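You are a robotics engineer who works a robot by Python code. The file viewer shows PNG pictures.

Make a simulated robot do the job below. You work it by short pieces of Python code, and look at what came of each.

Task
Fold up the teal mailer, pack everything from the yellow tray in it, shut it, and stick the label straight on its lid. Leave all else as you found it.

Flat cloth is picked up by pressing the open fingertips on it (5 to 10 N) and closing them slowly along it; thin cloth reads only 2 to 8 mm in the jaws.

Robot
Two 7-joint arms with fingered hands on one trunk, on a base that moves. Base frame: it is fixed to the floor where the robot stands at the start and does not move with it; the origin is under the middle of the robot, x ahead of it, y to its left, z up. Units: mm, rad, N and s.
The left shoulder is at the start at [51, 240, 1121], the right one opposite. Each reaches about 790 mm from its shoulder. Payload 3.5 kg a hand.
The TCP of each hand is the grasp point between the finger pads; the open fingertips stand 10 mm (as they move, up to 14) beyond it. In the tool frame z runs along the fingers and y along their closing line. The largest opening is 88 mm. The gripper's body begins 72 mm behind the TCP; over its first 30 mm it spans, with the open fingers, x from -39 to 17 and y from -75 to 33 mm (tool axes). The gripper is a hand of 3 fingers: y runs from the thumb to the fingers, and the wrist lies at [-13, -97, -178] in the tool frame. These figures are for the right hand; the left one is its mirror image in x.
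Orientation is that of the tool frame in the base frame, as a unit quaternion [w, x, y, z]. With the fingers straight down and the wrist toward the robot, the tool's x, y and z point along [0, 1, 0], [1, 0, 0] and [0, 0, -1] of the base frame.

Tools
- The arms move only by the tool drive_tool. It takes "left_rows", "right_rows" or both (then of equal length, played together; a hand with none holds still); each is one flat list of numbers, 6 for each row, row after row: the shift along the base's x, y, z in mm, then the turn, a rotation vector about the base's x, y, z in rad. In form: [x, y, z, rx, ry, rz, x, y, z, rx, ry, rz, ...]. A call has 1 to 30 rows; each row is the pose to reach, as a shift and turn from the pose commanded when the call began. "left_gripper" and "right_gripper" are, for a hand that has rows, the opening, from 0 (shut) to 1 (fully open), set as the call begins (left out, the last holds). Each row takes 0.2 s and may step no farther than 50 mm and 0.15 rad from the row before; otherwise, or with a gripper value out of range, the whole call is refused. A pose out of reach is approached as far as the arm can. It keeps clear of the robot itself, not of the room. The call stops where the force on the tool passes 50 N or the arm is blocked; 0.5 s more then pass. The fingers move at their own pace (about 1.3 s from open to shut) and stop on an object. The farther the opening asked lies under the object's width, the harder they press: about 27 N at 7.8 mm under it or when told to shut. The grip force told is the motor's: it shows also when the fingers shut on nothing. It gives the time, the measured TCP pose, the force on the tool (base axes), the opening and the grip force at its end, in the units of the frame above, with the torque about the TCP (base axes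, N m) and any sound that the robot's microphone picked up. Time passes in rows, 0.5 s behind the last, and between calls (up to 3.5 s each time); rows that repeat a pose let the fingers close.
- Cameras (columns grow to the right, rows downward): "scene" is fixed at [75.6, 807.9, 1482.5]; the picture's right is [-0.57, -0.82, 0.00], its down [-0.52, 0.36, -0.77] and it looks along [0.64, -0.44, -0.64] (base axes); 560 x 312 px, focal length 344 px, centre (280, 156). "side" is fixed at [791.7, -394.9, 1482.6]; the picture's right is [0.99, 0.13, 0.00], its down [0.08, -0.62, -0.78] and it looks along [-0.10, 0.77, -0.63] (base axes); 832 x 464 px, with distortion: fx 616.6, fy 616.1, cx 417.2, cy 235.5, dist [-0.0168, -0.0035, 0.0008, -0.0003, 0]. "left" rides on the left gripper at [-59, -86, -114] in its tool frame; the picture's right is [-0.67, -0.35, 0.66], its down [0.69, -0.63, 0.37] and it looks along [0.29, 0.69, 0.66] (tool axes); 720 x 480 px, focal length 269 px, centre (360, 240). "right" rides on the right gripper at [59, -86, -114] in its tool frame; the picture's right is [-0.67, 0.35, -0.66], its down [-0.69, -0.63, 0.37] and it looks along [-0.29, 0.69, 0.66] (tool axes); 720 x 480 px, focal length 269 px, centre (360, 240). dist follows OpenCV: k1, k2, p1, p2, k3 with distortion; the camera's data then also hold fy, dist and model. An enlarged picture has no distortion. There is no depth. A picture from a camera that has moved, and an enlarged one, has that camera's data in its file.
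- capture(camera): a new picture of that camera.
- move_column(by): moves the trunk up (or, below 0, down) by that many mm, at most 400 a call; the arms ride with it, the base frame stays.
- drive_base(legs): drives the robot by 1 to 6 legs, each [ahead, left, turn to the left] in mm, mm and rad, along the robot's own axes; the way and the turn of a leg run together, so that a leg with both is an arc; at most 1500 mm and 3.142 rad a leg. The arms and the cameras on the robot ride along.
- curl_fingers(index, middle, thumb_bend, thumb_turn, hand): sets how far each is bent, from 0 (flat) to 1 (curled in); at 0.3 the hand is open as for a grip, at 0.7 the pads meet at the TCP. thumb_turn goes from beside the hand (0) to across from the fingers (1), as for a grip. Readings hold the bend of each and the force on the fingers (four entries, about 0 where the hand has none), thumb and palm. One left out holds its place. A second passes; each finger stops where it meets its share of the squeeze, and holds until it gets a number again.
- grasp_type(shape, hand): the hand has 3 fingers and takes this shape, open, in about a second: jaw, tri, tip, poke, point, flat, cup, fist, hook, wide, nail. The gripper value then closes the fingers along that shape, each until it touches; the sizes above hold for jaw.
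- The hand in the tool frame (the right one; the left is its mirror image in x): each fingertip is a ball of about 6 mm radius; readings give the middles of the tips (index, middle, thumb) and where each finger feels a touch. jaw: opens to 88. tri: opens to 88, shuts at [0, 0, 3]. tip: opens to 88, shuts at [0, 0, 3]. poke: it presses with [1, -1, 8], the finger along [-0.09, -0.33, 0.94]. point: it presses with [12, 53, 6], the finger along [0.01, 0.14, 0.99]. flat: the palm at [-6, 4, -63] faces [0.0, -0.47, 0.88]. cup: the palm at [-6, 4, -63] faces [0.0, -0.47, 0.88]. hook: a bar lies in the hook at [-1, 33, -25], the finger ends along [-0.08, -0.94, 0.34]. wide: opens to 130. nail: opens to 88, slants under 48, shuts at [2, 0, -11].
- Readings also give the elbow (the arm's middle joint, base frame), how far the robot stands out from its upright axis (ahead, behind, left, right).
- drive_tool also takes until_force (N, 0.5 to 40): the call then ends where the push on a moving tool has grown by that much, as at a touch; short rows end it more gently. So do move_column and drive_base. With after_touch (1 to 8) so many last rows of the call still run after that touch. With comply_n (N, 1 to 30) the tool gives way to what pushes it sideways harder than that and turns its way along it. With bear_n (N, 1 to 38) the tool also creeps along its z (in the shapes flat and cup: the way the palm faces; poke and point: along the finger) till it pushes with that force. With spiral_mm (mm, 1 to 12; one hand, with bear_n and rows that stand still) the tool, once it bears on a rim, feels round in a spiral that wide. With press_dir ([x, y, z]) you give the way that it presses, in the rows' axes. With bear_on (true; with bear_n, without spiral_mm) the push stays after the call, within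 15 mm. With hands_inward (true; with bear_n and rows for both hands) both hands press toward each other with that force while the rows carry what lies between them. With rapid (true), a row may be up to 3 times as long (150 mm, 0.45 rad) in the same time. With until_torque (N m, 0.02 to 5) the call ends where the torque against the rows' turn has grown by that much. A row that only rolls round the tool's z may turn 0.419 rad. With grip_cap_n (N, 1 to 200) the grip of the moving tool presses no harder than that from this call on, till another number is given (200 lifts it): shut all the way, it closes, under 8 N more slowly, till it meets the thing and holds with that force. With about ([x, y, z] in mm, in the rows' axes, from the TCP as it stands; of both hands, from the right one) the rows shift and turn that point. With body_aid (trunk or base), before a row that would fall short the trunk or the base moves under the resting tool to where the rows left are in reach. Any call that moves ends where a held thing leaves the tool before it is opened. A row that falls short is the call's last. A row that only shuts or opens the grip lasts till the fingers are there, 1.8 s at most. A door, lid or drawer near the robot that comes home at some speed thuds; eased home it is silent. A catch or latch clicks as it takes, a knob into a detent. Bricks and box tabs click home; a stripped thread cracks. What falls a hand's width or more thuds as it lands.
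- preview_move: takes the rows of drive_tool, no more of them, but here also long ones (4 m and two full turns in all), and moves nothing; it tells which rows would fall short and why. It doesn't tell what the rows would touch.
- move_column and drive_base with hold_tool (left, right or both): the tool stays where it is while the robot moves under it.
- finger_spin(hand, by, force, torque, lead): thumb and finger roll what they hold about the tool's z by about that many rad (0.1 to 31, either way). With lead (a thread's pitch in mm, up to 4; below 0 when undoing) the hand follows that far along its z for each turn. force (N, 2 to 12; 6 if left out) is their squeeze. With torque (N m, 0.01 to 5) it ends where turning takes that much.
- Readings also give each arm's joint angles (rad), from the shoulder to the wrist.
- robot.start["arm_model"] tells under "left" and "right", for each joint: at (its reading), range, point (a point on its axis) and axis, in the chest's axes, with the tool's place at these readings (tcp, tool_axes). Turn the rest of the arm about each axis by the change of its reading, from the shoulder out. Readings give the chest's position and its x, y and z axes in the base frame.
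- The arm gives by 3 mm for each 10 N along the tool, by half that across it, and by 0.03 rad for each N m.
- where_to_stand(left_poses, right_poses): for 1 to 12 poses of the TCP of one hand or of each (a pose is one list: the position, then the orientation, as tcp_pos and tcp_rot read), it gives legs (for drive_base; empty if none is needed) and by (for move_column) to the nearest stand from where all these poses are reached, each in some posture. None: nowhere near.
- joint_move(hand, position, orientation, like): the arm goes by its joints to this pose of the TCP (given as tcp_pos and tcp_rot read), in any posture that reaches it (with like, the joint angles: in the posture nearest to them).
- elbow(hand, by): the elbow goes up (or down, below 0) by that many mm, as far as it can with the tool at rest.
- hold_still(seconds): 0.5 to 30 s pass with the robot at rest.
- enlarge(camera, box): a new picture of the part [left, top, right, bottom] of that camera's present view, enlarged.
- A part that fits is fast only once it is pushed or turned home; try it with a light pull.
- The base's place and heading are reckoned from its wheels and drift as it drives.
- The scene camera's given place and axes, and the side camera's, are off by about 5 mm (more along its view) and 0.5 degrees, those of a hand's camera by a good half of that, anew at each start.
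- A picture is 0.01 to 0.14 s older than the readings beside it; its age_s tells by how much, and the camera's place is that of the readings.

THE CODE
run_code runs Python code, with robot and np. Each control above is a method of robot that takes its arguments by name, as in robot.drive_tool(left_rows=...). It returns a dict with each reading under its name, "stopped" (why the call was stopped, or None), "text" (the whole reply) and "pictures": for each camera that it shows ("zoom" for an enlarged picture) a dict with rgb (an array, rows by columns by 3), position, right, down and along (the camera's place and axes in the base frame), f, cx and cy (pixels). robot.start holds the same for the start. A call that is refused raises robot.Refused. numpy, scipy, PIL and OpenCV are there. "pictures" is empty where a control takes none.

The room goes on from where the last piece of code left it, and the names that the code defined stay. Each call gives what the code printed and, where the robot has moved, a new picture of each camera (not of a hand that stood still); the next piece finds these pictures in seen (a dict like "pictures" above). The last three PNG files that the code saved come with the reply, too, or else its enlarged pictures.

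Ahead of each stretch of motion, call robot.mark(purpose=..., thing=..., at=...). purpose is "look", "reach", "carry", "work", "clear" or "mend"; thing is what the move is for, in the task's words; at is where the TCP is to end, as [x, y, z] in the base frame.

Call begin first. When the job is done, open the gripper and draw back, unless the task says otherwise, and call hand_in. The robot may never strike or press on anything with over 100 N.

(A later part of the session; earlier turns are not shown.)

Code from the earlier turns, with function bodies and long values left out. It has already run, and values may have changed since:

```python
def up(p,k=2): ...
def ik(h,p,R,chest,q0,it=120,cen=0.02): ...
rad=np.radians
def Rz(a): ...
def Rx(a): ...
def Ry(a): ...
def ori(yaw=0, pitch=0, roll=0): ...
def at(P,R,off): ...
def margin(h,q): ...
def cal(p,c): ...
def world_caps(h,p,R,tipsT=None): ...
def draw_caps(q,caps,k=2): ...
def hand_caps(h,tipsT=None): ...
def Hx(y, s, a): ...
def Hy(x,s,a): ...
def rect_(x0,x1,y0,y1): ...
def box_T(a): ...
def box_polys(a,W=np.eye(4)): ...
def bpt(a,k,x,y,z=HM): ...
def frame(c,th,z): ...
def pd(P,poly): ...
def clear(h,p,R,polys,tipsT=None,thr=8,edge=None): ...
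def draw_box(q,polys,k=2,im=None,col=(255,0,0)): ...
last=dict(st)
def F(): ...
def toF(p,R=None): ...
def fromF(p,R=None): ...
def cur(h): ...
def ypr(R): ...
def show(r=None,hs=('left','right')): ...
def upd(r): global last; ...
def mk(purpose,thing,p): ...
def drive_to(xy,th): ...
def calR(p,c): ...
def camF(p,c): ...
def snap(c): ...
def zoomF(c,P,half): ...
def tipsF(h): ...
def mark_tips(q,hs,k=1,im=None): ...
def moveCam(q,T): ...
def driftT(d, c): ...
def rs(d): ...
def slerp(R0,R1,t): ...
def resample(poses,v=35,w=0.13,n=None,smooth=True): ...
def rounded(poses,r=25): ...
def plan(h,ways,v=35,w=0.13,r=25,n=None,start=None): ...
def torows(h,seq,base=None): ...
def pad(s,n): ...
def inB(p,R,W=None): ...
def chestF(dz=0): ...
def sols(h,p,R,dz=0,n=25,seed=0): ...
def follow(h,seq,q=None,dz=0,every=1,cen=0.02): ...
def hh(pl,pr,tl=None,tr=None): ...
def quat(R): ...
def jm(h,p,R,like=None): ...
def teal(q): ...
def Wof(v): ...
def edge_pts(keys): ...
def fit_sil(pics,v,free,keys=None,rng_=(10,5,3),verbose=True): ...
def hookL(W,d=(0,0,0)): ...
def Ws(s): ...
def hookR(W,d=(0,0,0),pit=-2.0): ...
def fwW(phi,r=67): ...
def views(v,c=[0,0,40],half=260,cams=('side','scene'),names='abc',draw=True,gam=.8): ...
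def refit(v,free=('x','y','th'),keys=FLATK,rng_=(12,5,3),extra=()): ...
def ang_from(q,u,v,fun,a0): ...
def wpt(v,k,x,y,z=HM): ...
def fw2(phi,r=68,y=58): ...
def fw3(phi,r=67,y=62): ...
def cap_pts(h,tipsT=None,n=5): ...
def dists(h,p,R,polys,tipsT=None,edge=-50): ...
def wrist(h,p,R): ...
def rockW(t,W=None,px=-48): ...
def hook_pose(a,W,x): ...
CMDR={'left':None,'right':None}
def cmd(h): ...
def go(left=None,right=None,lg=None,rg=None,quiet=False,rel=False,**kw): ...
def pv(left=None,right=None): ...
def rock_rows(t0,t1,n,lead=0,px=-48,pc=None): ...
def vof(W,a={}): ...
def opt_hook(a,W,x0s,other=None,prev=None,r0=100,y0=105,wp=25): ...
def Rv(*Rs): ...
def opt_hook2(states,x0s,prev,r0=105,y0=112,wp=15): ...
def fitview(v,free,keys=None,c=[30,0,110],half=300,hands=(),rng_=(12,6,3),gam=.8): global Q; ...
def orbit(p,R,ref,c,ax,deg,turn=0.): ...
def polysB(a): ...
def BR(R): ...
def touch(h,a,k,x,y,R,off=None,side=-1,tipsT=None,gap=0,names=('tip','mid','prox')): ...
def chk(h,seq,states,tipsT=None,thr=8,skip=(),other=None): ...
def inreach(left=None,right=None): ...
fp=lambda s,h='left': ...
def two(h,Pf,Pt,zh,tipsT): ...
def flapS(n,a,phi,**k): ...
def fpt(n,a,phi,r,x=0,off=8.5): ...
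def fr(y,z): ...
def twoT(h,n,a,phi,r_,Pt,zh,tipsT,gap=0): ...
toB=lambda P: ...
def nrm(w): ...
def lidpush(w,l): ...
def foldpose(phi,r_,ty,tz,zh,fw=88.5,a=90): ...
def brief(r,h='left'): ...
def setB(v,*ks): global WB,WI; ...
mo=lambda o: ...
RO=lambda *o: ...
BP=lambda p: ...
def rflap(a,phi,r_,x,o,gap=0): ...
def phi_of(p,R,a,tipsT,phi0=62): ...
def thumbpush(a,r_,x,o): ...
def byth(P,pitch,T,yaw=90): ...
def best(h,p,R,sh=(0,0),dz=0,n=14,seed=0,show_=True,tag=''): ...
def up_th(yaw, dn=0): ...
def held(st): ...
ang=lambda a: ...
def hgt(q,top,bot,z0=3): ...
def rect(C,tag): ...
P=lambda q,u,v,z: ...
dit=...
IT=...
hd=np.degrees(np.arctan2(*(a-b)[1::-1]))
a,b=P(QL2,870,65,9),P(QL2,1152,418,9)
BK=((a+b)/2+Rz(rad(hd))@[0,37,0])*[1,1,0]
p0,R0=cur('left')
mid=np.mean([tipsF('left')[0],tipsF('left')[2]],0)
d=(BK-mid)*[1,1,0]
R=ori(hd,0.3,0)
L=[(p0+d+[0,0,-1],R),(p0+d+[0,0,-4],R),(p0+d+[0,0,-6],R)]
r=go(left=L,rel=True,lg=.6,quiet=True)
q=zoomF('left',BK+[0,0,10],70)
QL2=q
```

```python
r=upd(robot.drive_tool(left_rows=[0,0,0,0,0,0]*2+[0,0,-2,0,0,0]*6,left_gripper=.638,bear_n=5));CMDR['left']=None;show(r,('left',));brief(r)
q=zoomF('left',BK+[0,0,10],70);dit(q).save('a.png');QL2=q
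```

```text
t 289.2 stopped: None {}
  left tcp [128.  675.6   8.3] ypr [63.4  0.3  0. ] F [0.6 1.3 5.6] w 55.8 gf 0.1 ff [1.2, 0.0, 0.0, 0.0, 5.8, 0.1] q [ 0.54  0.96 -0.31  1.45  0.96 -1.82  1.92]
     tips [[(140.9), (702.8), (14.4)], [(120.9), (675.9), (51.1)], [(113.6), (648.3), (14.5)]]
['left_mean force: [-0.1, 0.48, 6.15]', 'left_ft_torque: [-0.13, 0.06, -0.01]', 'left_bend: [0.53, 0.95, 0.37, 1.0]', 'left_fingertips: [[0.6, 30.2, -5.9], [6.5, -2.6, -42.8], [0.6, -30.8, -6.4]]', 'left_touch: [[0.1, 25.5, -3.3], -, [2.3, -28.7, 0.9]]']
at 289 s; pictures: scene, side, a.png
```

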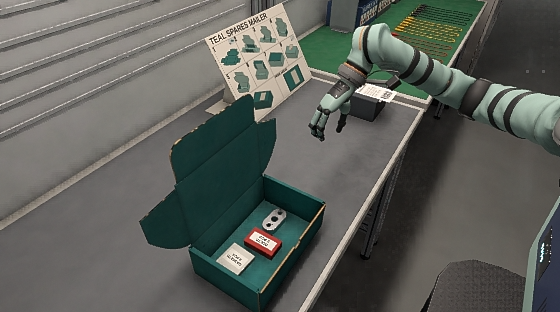

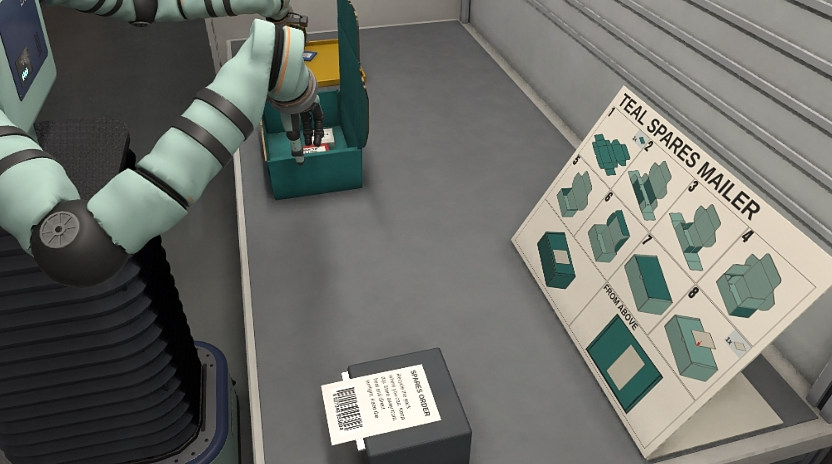

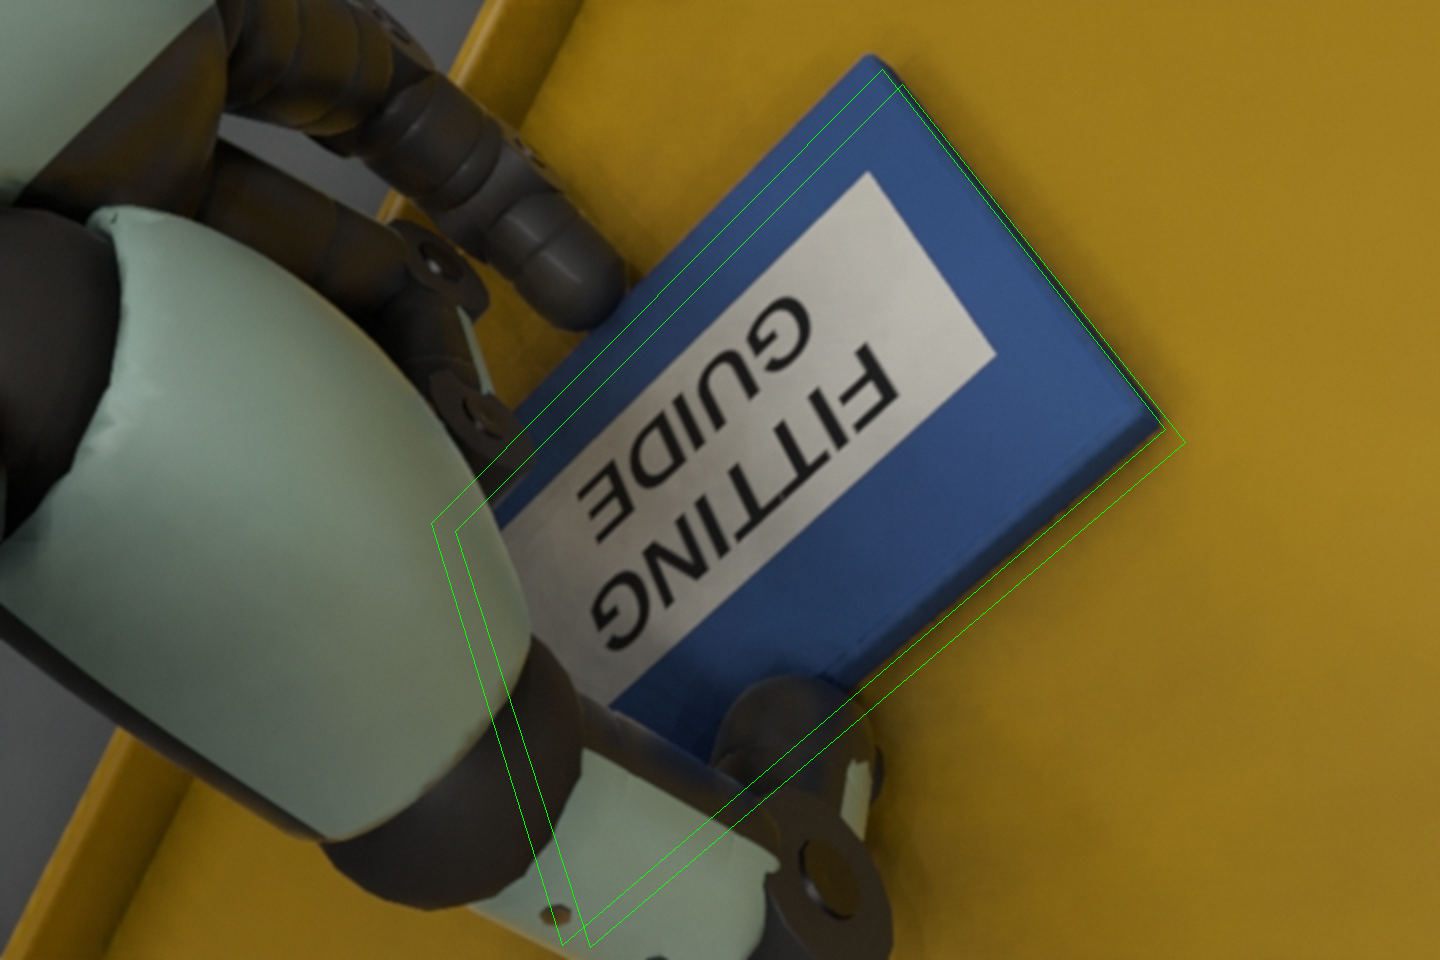

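```python
r=upd(robot.drive_tool(left_rows=[0,0,0,0,0,0]*3,left_gripper=0,grip_cap_n=5,bear_n=5));show(r,('left',));brief(r)
q=zoomF('left',BK+[0,0,10],70);dit(q).save('a.png');QL2=q
```

```text
t 290.3 stopped: None {}
  left tcp [127.1 673.6   6.3] ypr [63.6  0.5  0. ] F [-0.1  0.2  3.4] w 54.6 gf 5.1 ff [2.0, 0.0, 0.1, 0.1, 3.1, 0.1] q [ 0.54  0.96 -0.31  1.45  0.96 -1.82  1.92]
     tips [[(141.2), (699.3), (14.0)], [(119.0), (674.0), (53.4)], [(113.4), (647.3), (13.0)]]
['left_mean force: [-0.47, 0.16, 3.84]', 'left_ft_torque: [-0.02, 0.02, -0.02]', 'left_bend: [0.54, 0.99, 0.38, 1.0]', 'left_fingertips: [[-1.2, 29.3, -7.5], [7.5, -2.9, -47.2], [0.6, -29.6, -7.0]]', 'left_touch: [[-0.9, 25.8, -4.8], -, [0.7, -27.2, -1.8]]']
at 290 s; pictures: scene, side, a.png
```

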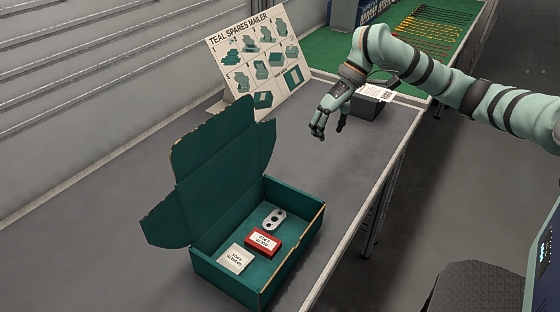

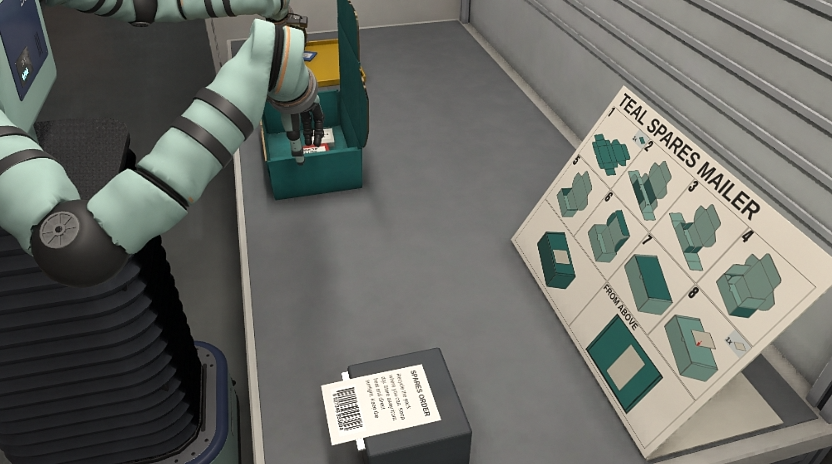

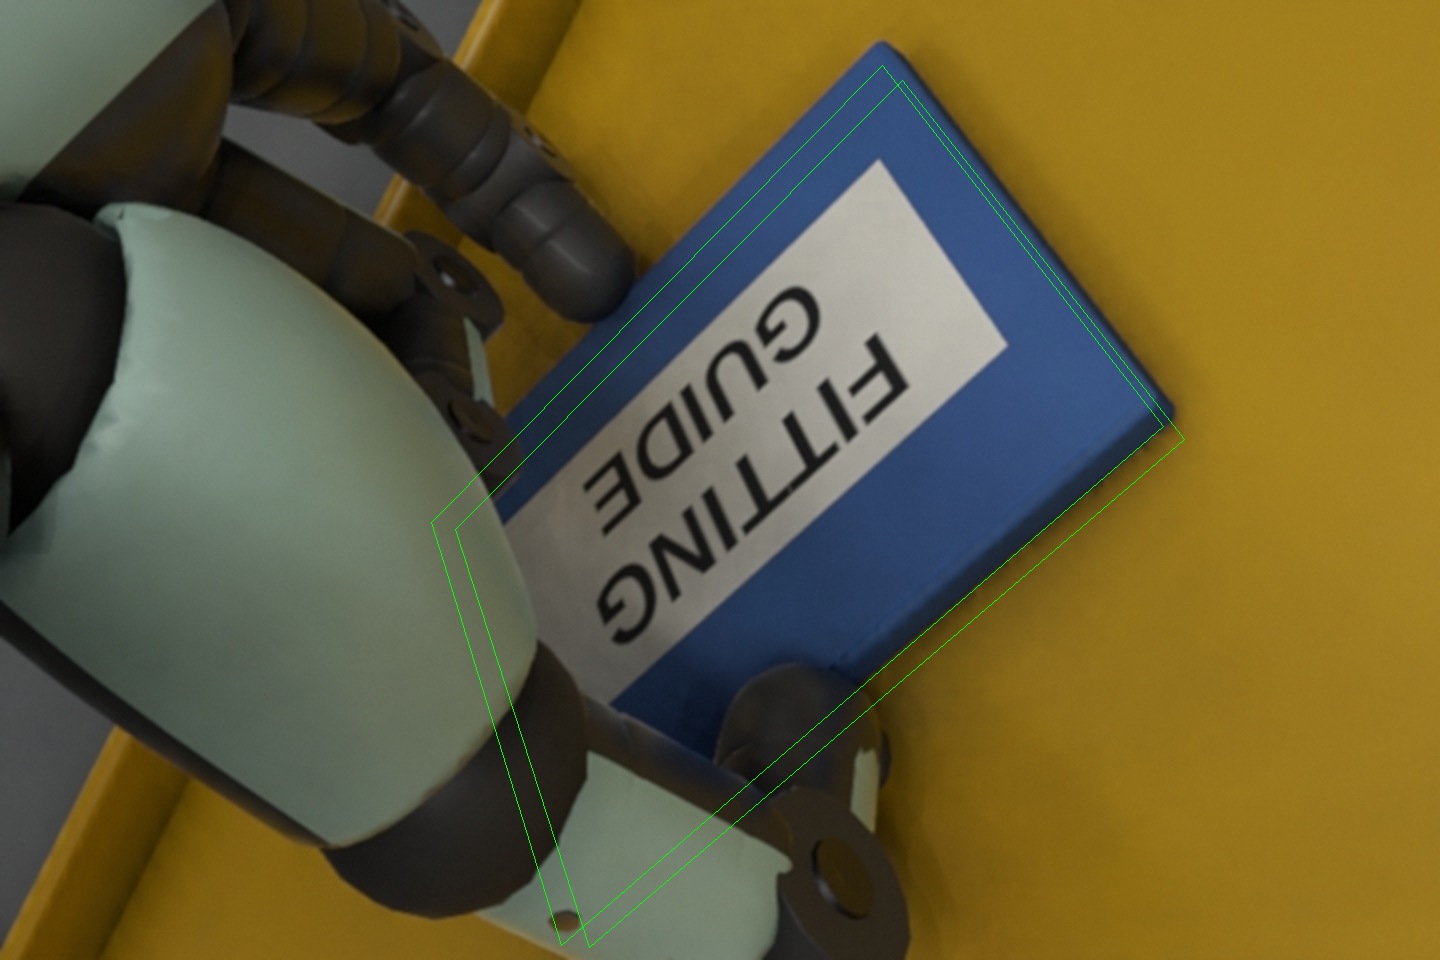

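```python
p0,R0=cur('left');R=ori(hd,-1.3,0);th_=np.array(last['left_fingertips'][2]);p1=p0+R0@th_-R@th_
r=go(left=[(p1,R)]*6,rel=True,quiet=True,lg=0,grip_cap_n=8,bear_n=7);show(r,('left',));brief(r)
q=zoomF('left',BK+[0,0,10],70);dit(q).save('a.png');QL2=q
```

```text
rows 6 ['left_mean force: [-0.08, 0.55, 6.17]', 'left_touch: [[-2.5, 27.2, -2.8], -, [2.9, -27.2, -1.9]]', 'right_mean force: [-0.13, 0.14, -0.05]']
t 291.7 stopped: None {}
  left tcp [127.6 673.4   5.1] ypr [63.4 -0.8 -0.1] F [-0.2  0.4  6.7] w 54.2 gf 4.9 ff [4.7, 0.0, 0.1, 0.0, 3.9, 0.0] q [ 0.54  0.96 -0.3   1.44  0.98 -1.81  1.91]
     tips [[(140.4), (699.3), (11.9)], [(120.5), (674.4), (50.7)], [(113.8), (646.1), (13.8)]]
['left_mean force: [-0.08, 0.55, 6.17]', 'left_ft_torque: [0.02, -0.03, 0.02]', 'left_bend: [0.54, 0.98, 0.38, 1.0]', 'left_fingertips: [[0.1, 28.7, -7.2], [6.7, -3.0, -45.6], [0.1, -30.8, -8.3]]', 'left_touch: [[-2.5, 27.2, -2.8], -, [2.9, -27.2, -1.9]]']
at 292 s; pictures: scene, side, a.png
```

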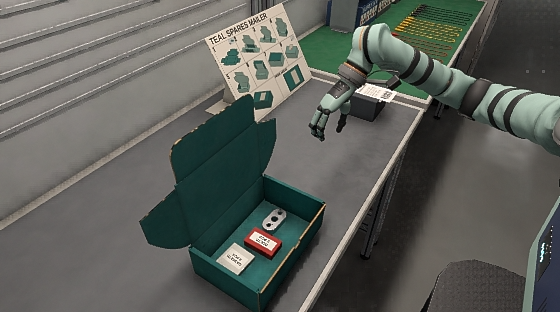

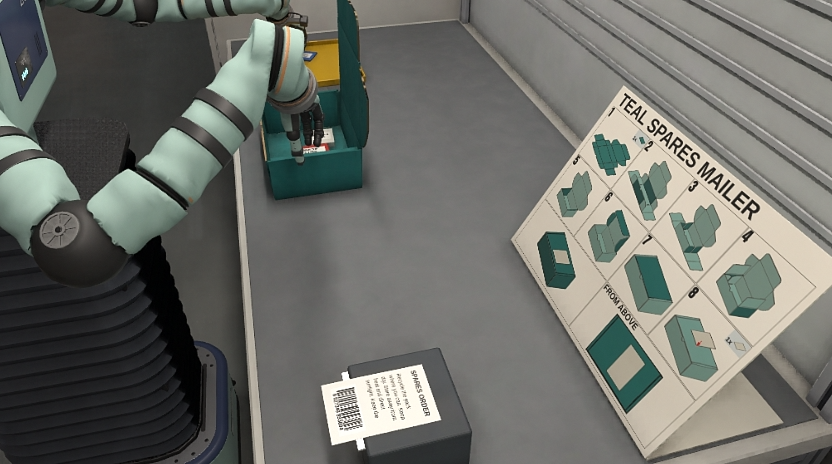

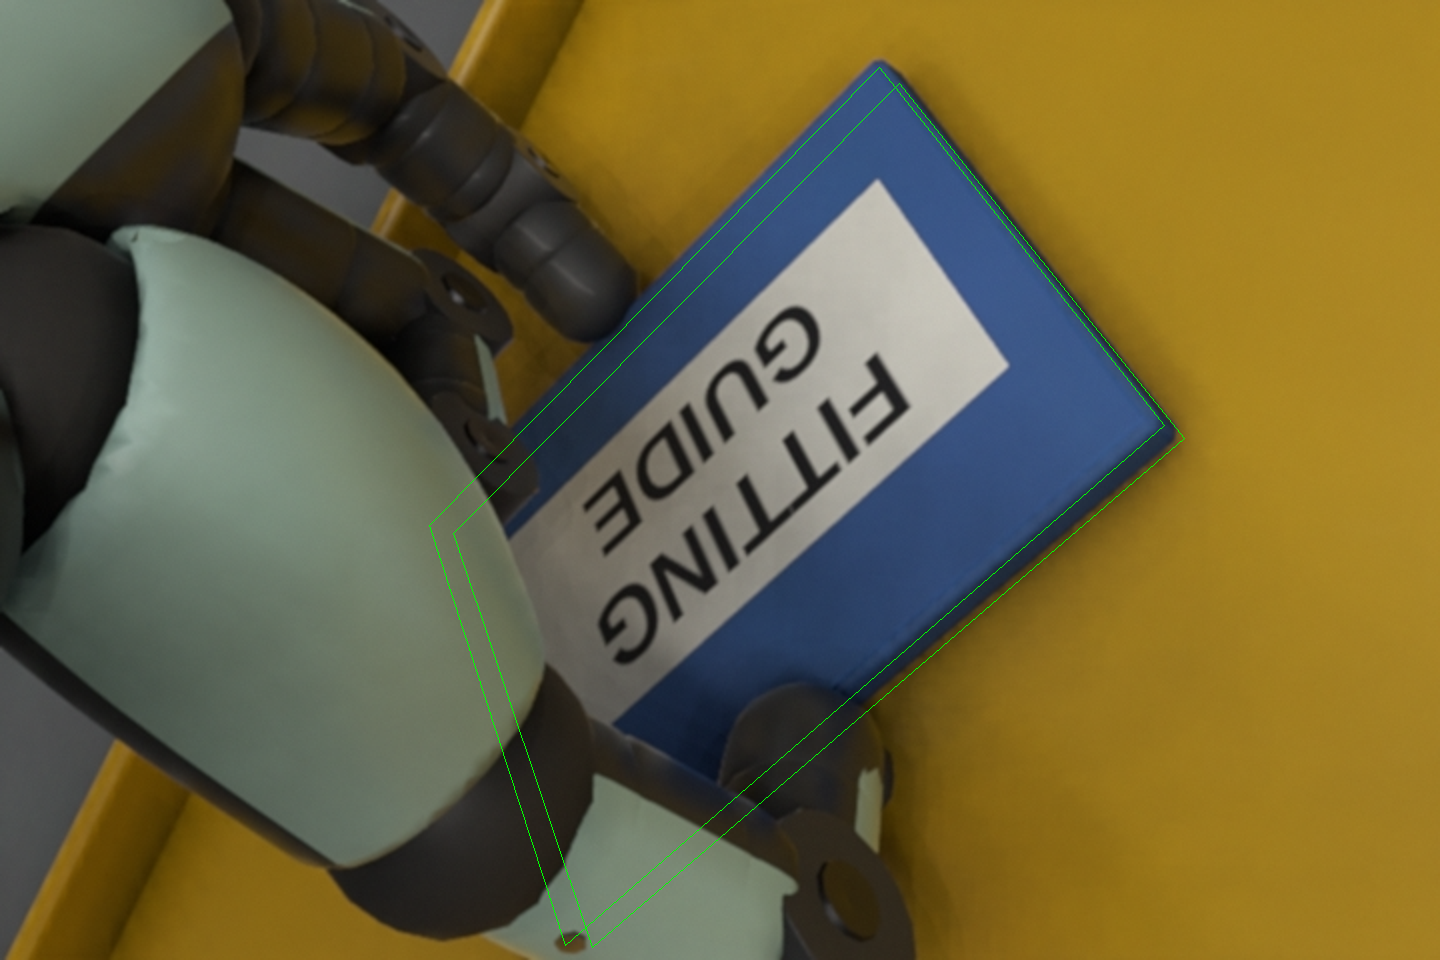

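```python
mk('carry','fitting guide into the teal mailer',BP([5,62,14]))
r=upd(robot.drive_tool(left_rows=[0,0,3,0,0,0, 0,0,10,0,0,0, 0,0,18,0,0,0]));show(r,('left',));brief(r)
q=zoomF('left',BK+[0,0,20],70);dit(q).save('a.png');QL2=q
up(zoomF('side',BK+[0,0,10],100),2).save('b.png')
```

```text
t 292.9 stopped: stopped in row 3 (left hand): the held thing left the tool; the commanded pose is now the measured one {}
  left tcp [126.3 675.4  15.8] ypr [63.5 -1.  -0. ] F [ 0.2 -0.3 -0.8] w 42.4 gf 0.0 ff [0.0, 0.1, 0.0, 0.1, 0.0, 0.0] q [ 0.54  0.97 -0.29  1.46  1.01 -1.86  1.92]
     tips [[(139.1), (699.6), (26.0)], [(118.9), (676.5), (55.9)], [(113.6), (650.3), (27.5)]]
['left_ft_torque: [0.0, -0.02, 0.04]', 'left_bend: [0.59, 0.93, 0.38, 1.0]', 'left_fingertips: [[-0.7, 27.2, -10.7], [7.1, -3.0, -40.1], [0.1, -28.3, -11.2]]', 'stopped in row 3 (left hand): the held thing left the tool; the commanded pose is now the measured one']
at 294 s; pictures: scene, left, side, a.png, b.png
```

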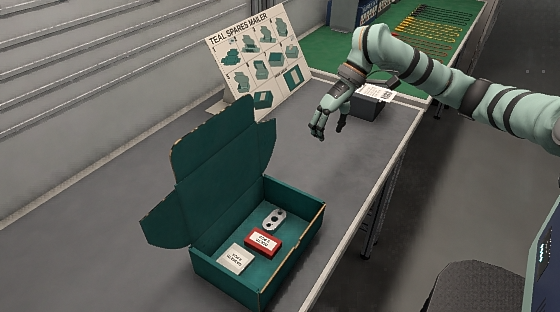

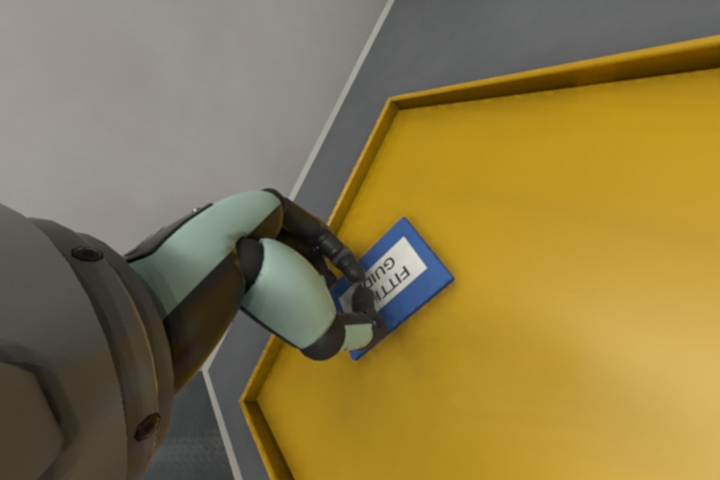

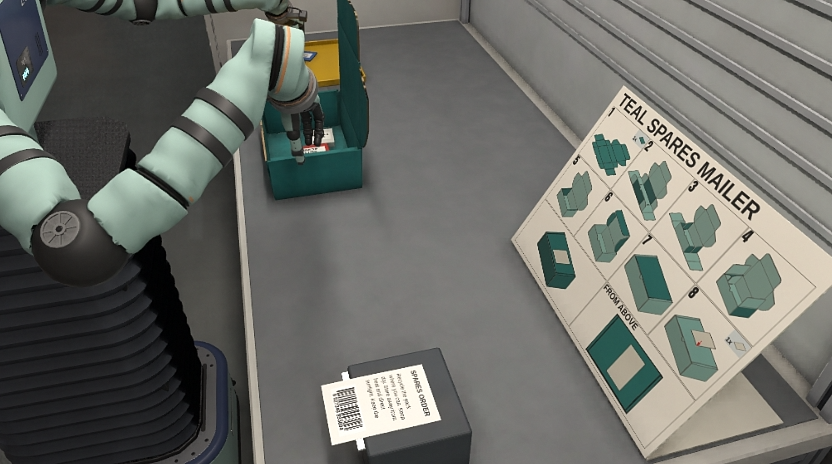

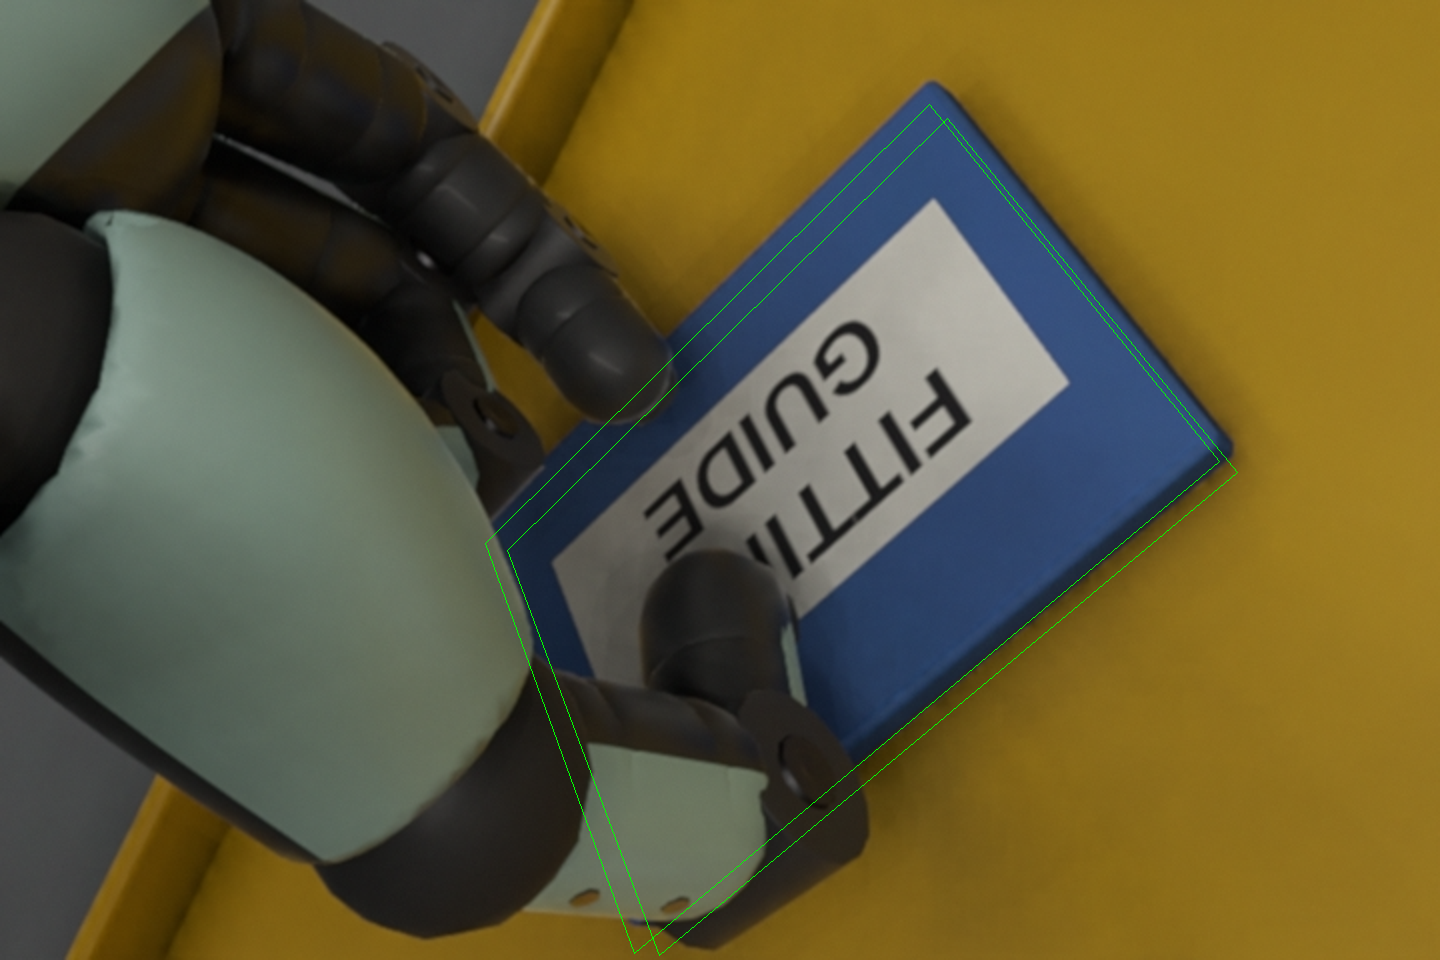

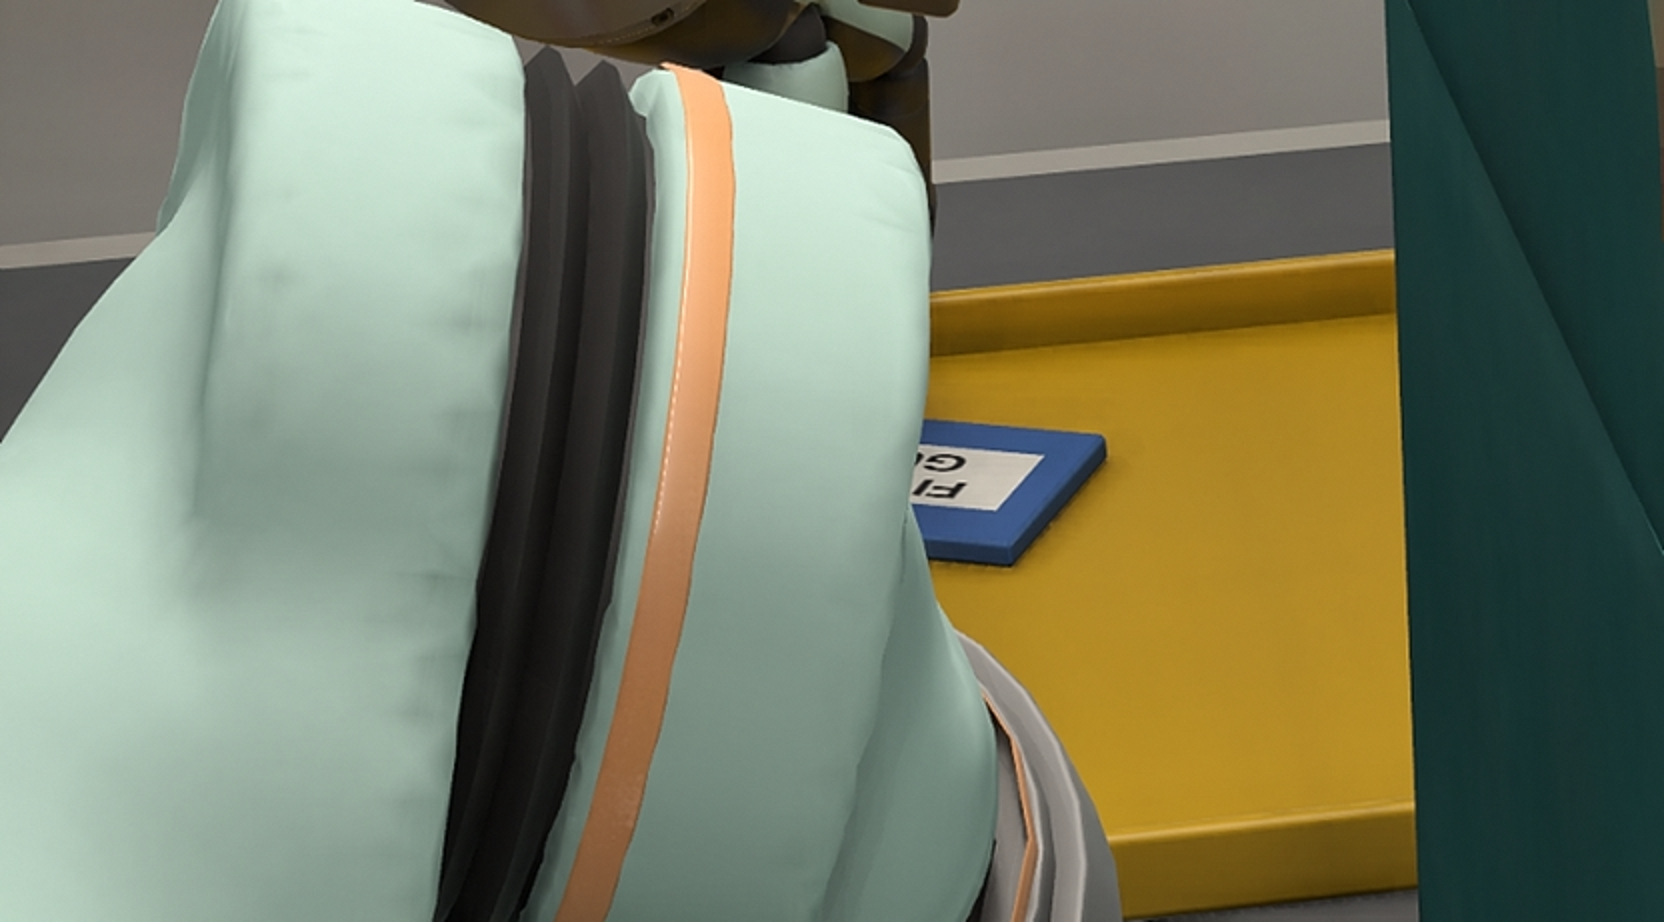

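```python
a,b=P(QL2,930,81,10.5),P(QL2,1222,437,10.5);hd=np.degrees(np.arctan2(*(a-b)[1::-1]));BK=((a+b)/2+Rz(rad(hd))@[0,37,0])*[1,1,0];print(BK,hd,np.linalg.norm(a-b));IT['book']=(BK[:2],74,51.5,hd-90,6.3,10.5)
R=ori(63.5,-0.4,0);p0,R0=cur('left')
mk('mend','fitting guide in the yellow tray',BK+[0,0,5])
L=[(BK+[0,0,17],R)]*4+[(BK+[0,0,11],R),(BK+[0,0,8.5],R)]
r=go(left=L,rel=True,lg=.63,quiet=True);show(r,('left',));brief(r)
q=zoomF('left',BK+[0,0,10],70);dit(q).save('a.png');QL2=q
```

```text
[128.9185 673.2547   0.    ] 63.379215865405165 51.672034065762254
rows 6 []
t 296.0 stopped: None {}
  left tcp [129.5 673.5   7.2] ypr [63.4 -0.4  0.2] F [-0.   0.2  0.2] w 55.7 gf 0.0 ff [0.0, 0.1, 0.0, 0.1, 0.0, 0.0] q [ 0.55  0.95 -0.3   1.44  0.97 -1.83  1.91]
     tips [[(144.5), (703.7), (13.1)], [(122.0), (674.2), (47.3)], [(114.0), (642.4), (14.5)]]
['left_ft_torque: [0.01, 0.01, -0.03]', 'left_bend: [0.49, 0.93, 0.38, 1.0]', 'left_fingertips: [[0.1, 33.7, -6.1], [7.1, -3.0, -40.1], [0.0, -34.8, -7.1]]']
at 296 s; pictures: scene, left, side, a.png
```

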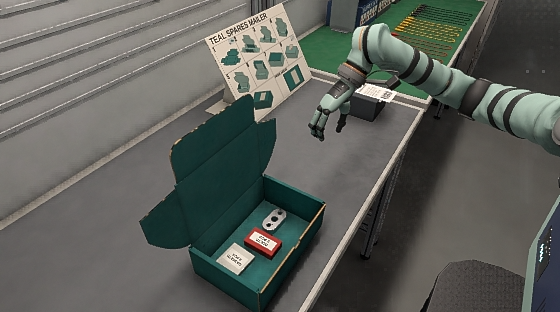

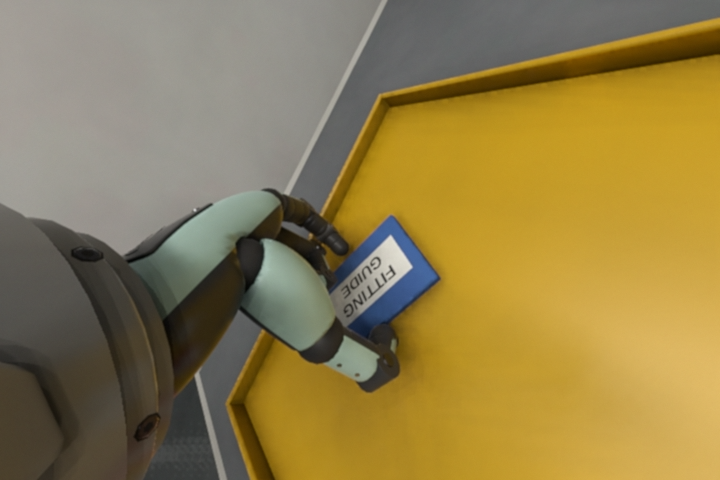

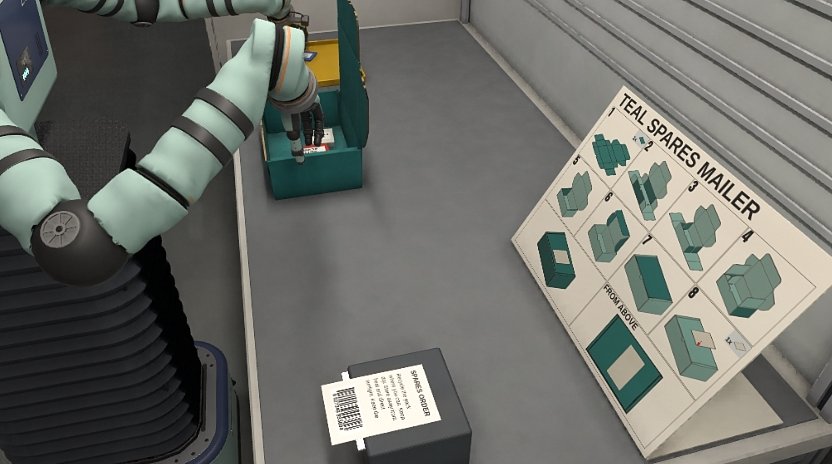

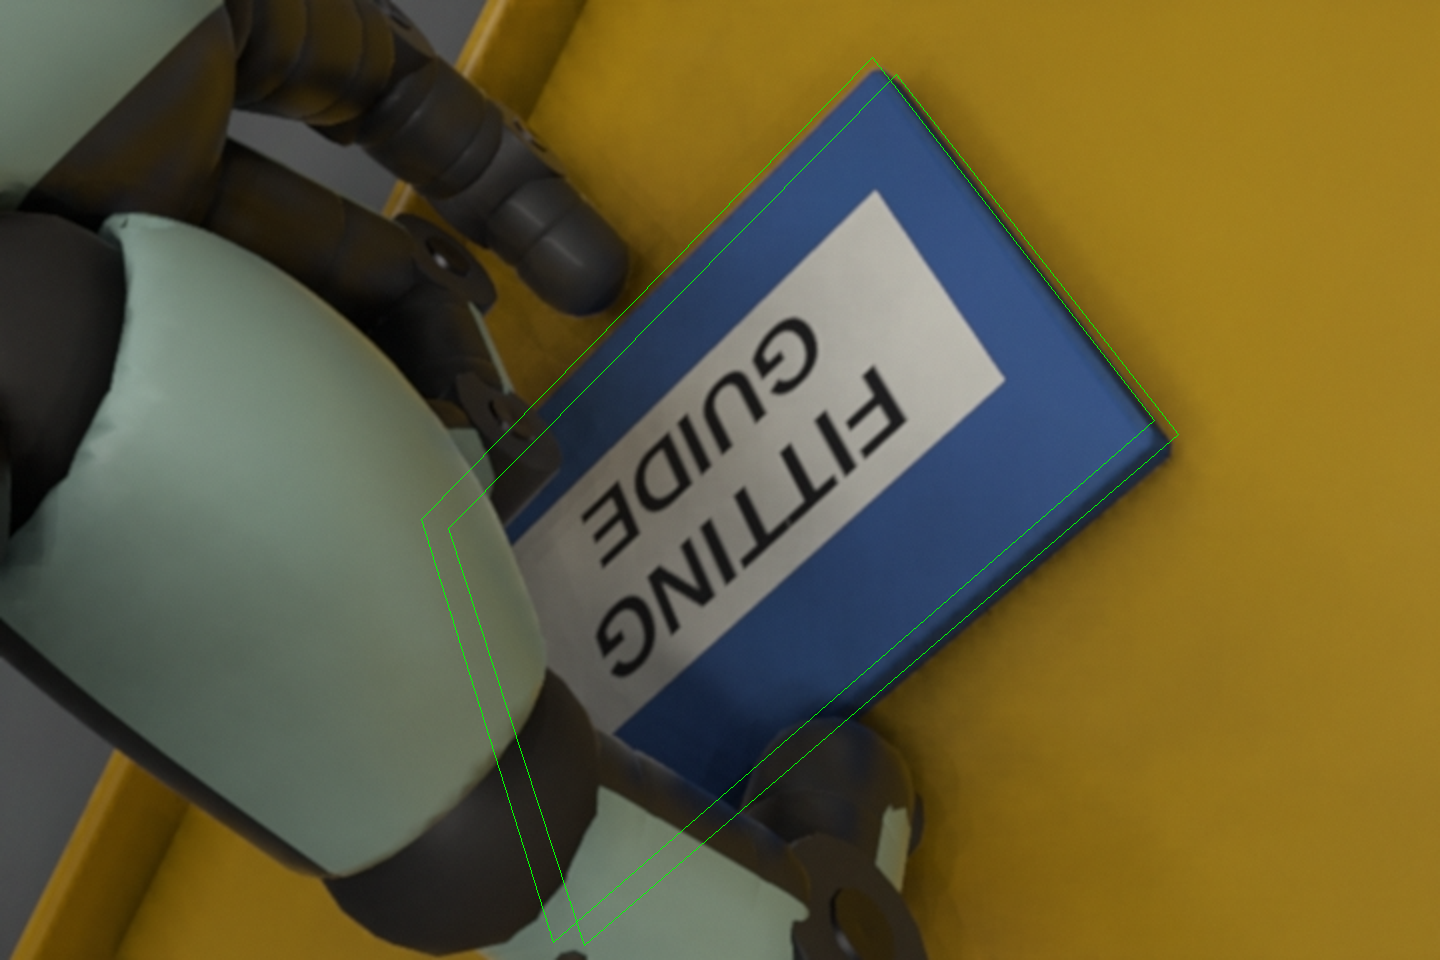

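```python
r=upd(robot.drive_tool(left_rows=[0,0,-2,0,0,0]+[0,0,-3,0,0,0]*4,bear_n=8));show(r,('left',));brief(r)
r=upd(robot.drive_tool(left_rows=[0,0,0,0,0,0]*9,left_gripper=0,grip_cap_n=12,bear_n=11));CMDR['left']=None;show(r,('left',));brief(r)
q=zoomF('left',BK+[0,0,10],70);dit(q).save('a.png');QL2=q
```

```text
t 297.1 stopped: None {}
  left tcp [127.9 673.    6.5] ypr [63.5 -0.1  0.1] F [-1.5  0.9  8.6] w 55.1 gf 0.0 ff [5.4, 0.0, 0.0, 0.0, 2.7, 0.0] q [ 0.55  0.95 -0.31  1.43  0.96 -1.82  1.91]
     tips [[(144.0), (702.5), (13.7)], [(120.3), (673.5), (46.6)], [(112.4), (641.9), (14.2)]]
['left_mean force: [-0.91, 0.12, 9.21]', 'left_ft_torque: [0.12, -0.04, 0.07]', 'left_bend: [0.49, 0.93, 0.38, 1.0]', 'left_fingertips: [[-1.3, 33.6, -7.3], [7.1, -3.0, -40.1], [0.0, -34.8, -7.7]]', 'left_touch: [[-2.8, 32.9, 0.2], -, [3.2, -31.9, -0.2]]']
t 299.1 stopped: None {}
  left tcp [129.7 672.2   1.9] ypr [63.4 -0.3 -0. ] F [ 0.2  0.1 10.7] w 48.1 gf 5.0 ff [7.3, 0.1, 0.0, 0.1, 8.3, 0.0] q [ 0.55  0.94 -0.31  1.42  0.95 -1.81  1.91]
     tips [[(142.7), (699.6), (12.3)], [(121.8), (672.8), (46.4)], [(116.3), (645.6), (14.0)]]
['left_mean force: [-0.08, -0.24, 8.07]', 'left_ft_torque: [-0.05, -0.03, 0.04]', 'left_bend: [0.55, 0.96, 0.38, 1.0]', 'left_fingertips: [[0.6, 30.2, -10.6], [7.3, -3.3, -44.5], [0.1, -29.9, -11.9]]', 'left_touch: [[-2.3, 27.1, -5.6], -, [1.1, -26.2, -5.7]]']
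at 299 s; pictures: scene, left, side, a.png
```

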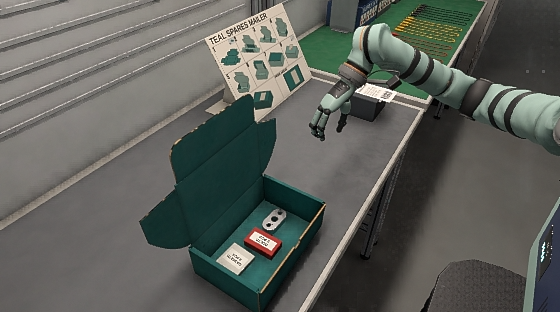

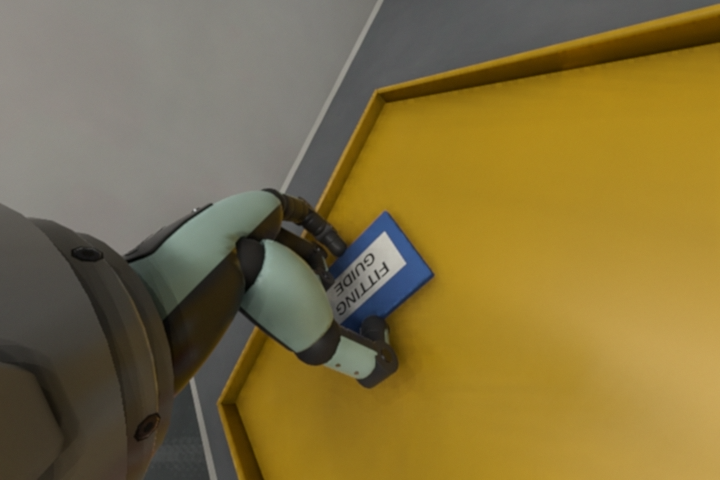

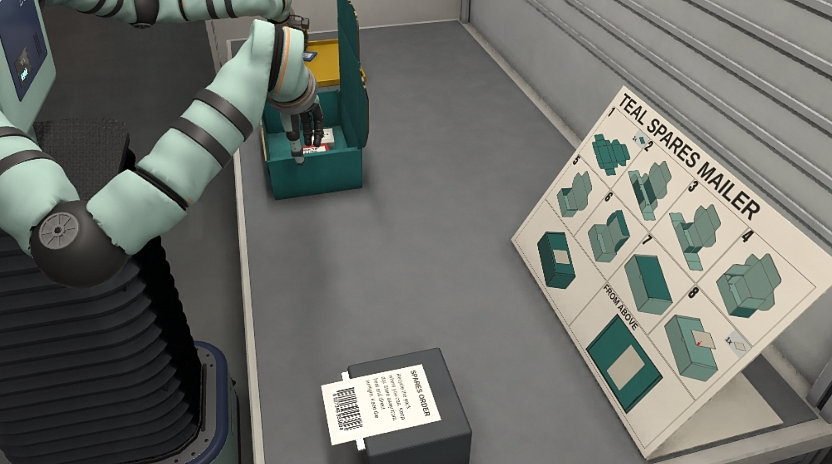

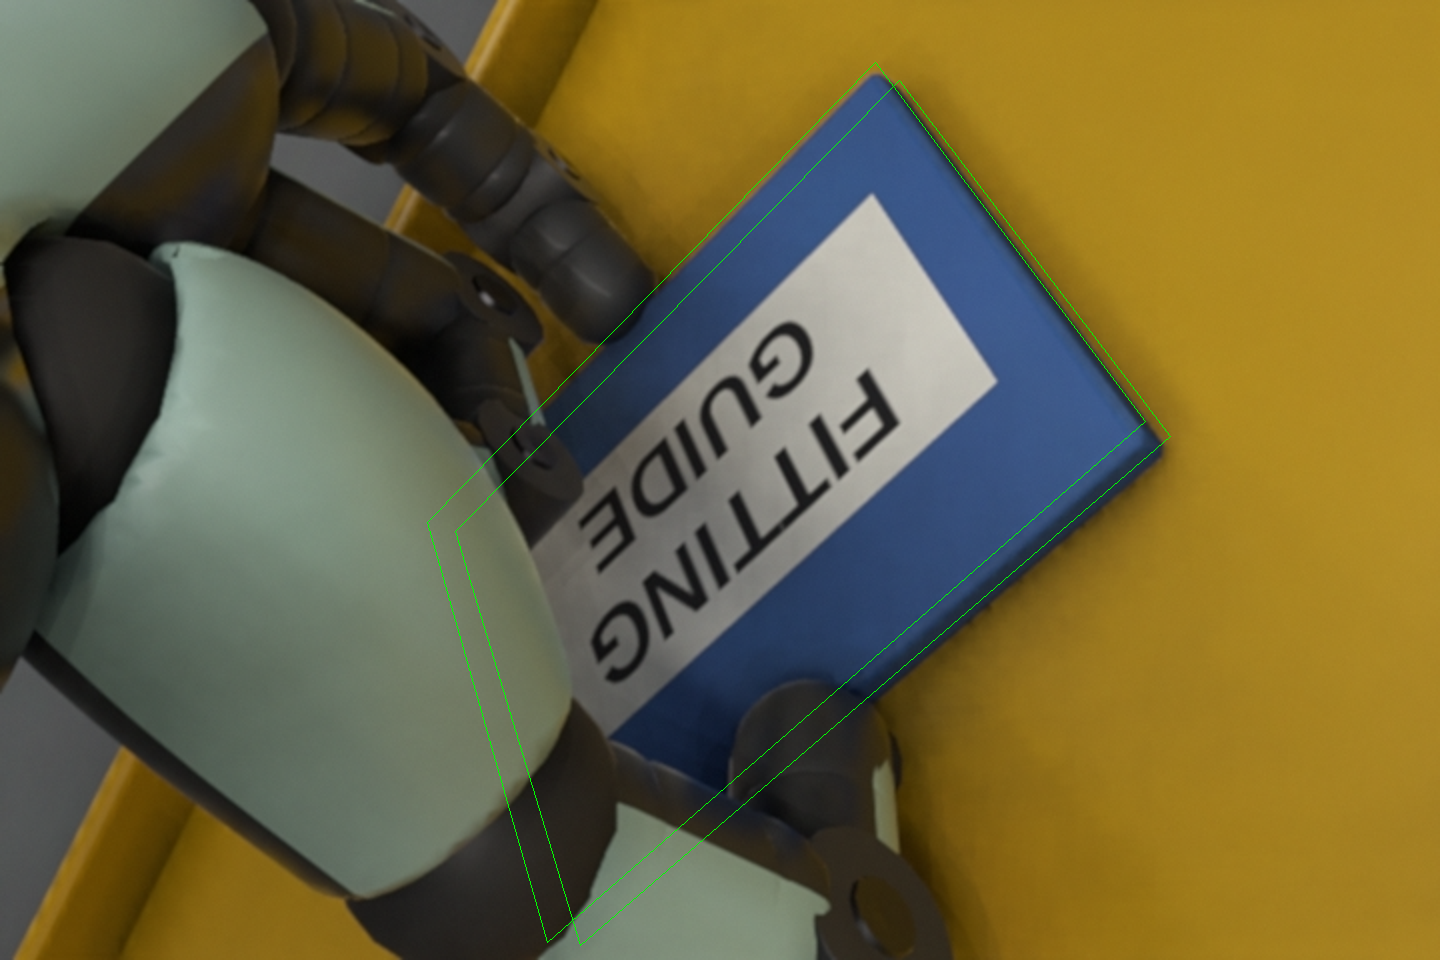

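```python
r=upd(robot.drive_tool(left_rows=[0,0,0,0,0,0]*7,left_gripper=0,grip_cap_n=20,bear_n=12));show(r,('left',));brief(r)
q=zoomF('left',BK+[0,0,10],70);dit(q).save('a.png');QL2=q
```

```text
t 300.7 stopped: None {}
  left tcp [129.5 672.1   1.8] ypr [63.4 -0.3 -0. ] F [-0.5 -0.2 11.9] w 48.5 gf 5.2 ff [7.8, 0.1, 0.0, 0.1, 10.3, 0.0] q [ 0.55  0.94 -0.31  1.42  0.95 -1.8   1.9 ]
     tips [[(143.1), (698.8), (12.6)], [(121.6), (672.7), (46.3)], [(116.1), (645.5), (13.9)]]
['left_mean force: [0.24, -0.3, 11.83]', 'left_ft_torque: [-0.05, 0.02, 0.01]', 'left_bend: [0.55, 0.96, 0.38, 1.0]', 'left_fingertips: [[-0.2, 29.9, -11.0], [7.3, -3.3, -44.5], [0.1, -29.9, -11.9]]', 'left_touch: [[-1.6, 27.0, -6.6], -, [1.8, -26.3, -6.2]]']
at 301 s; pictures: scene, side, a.png
```

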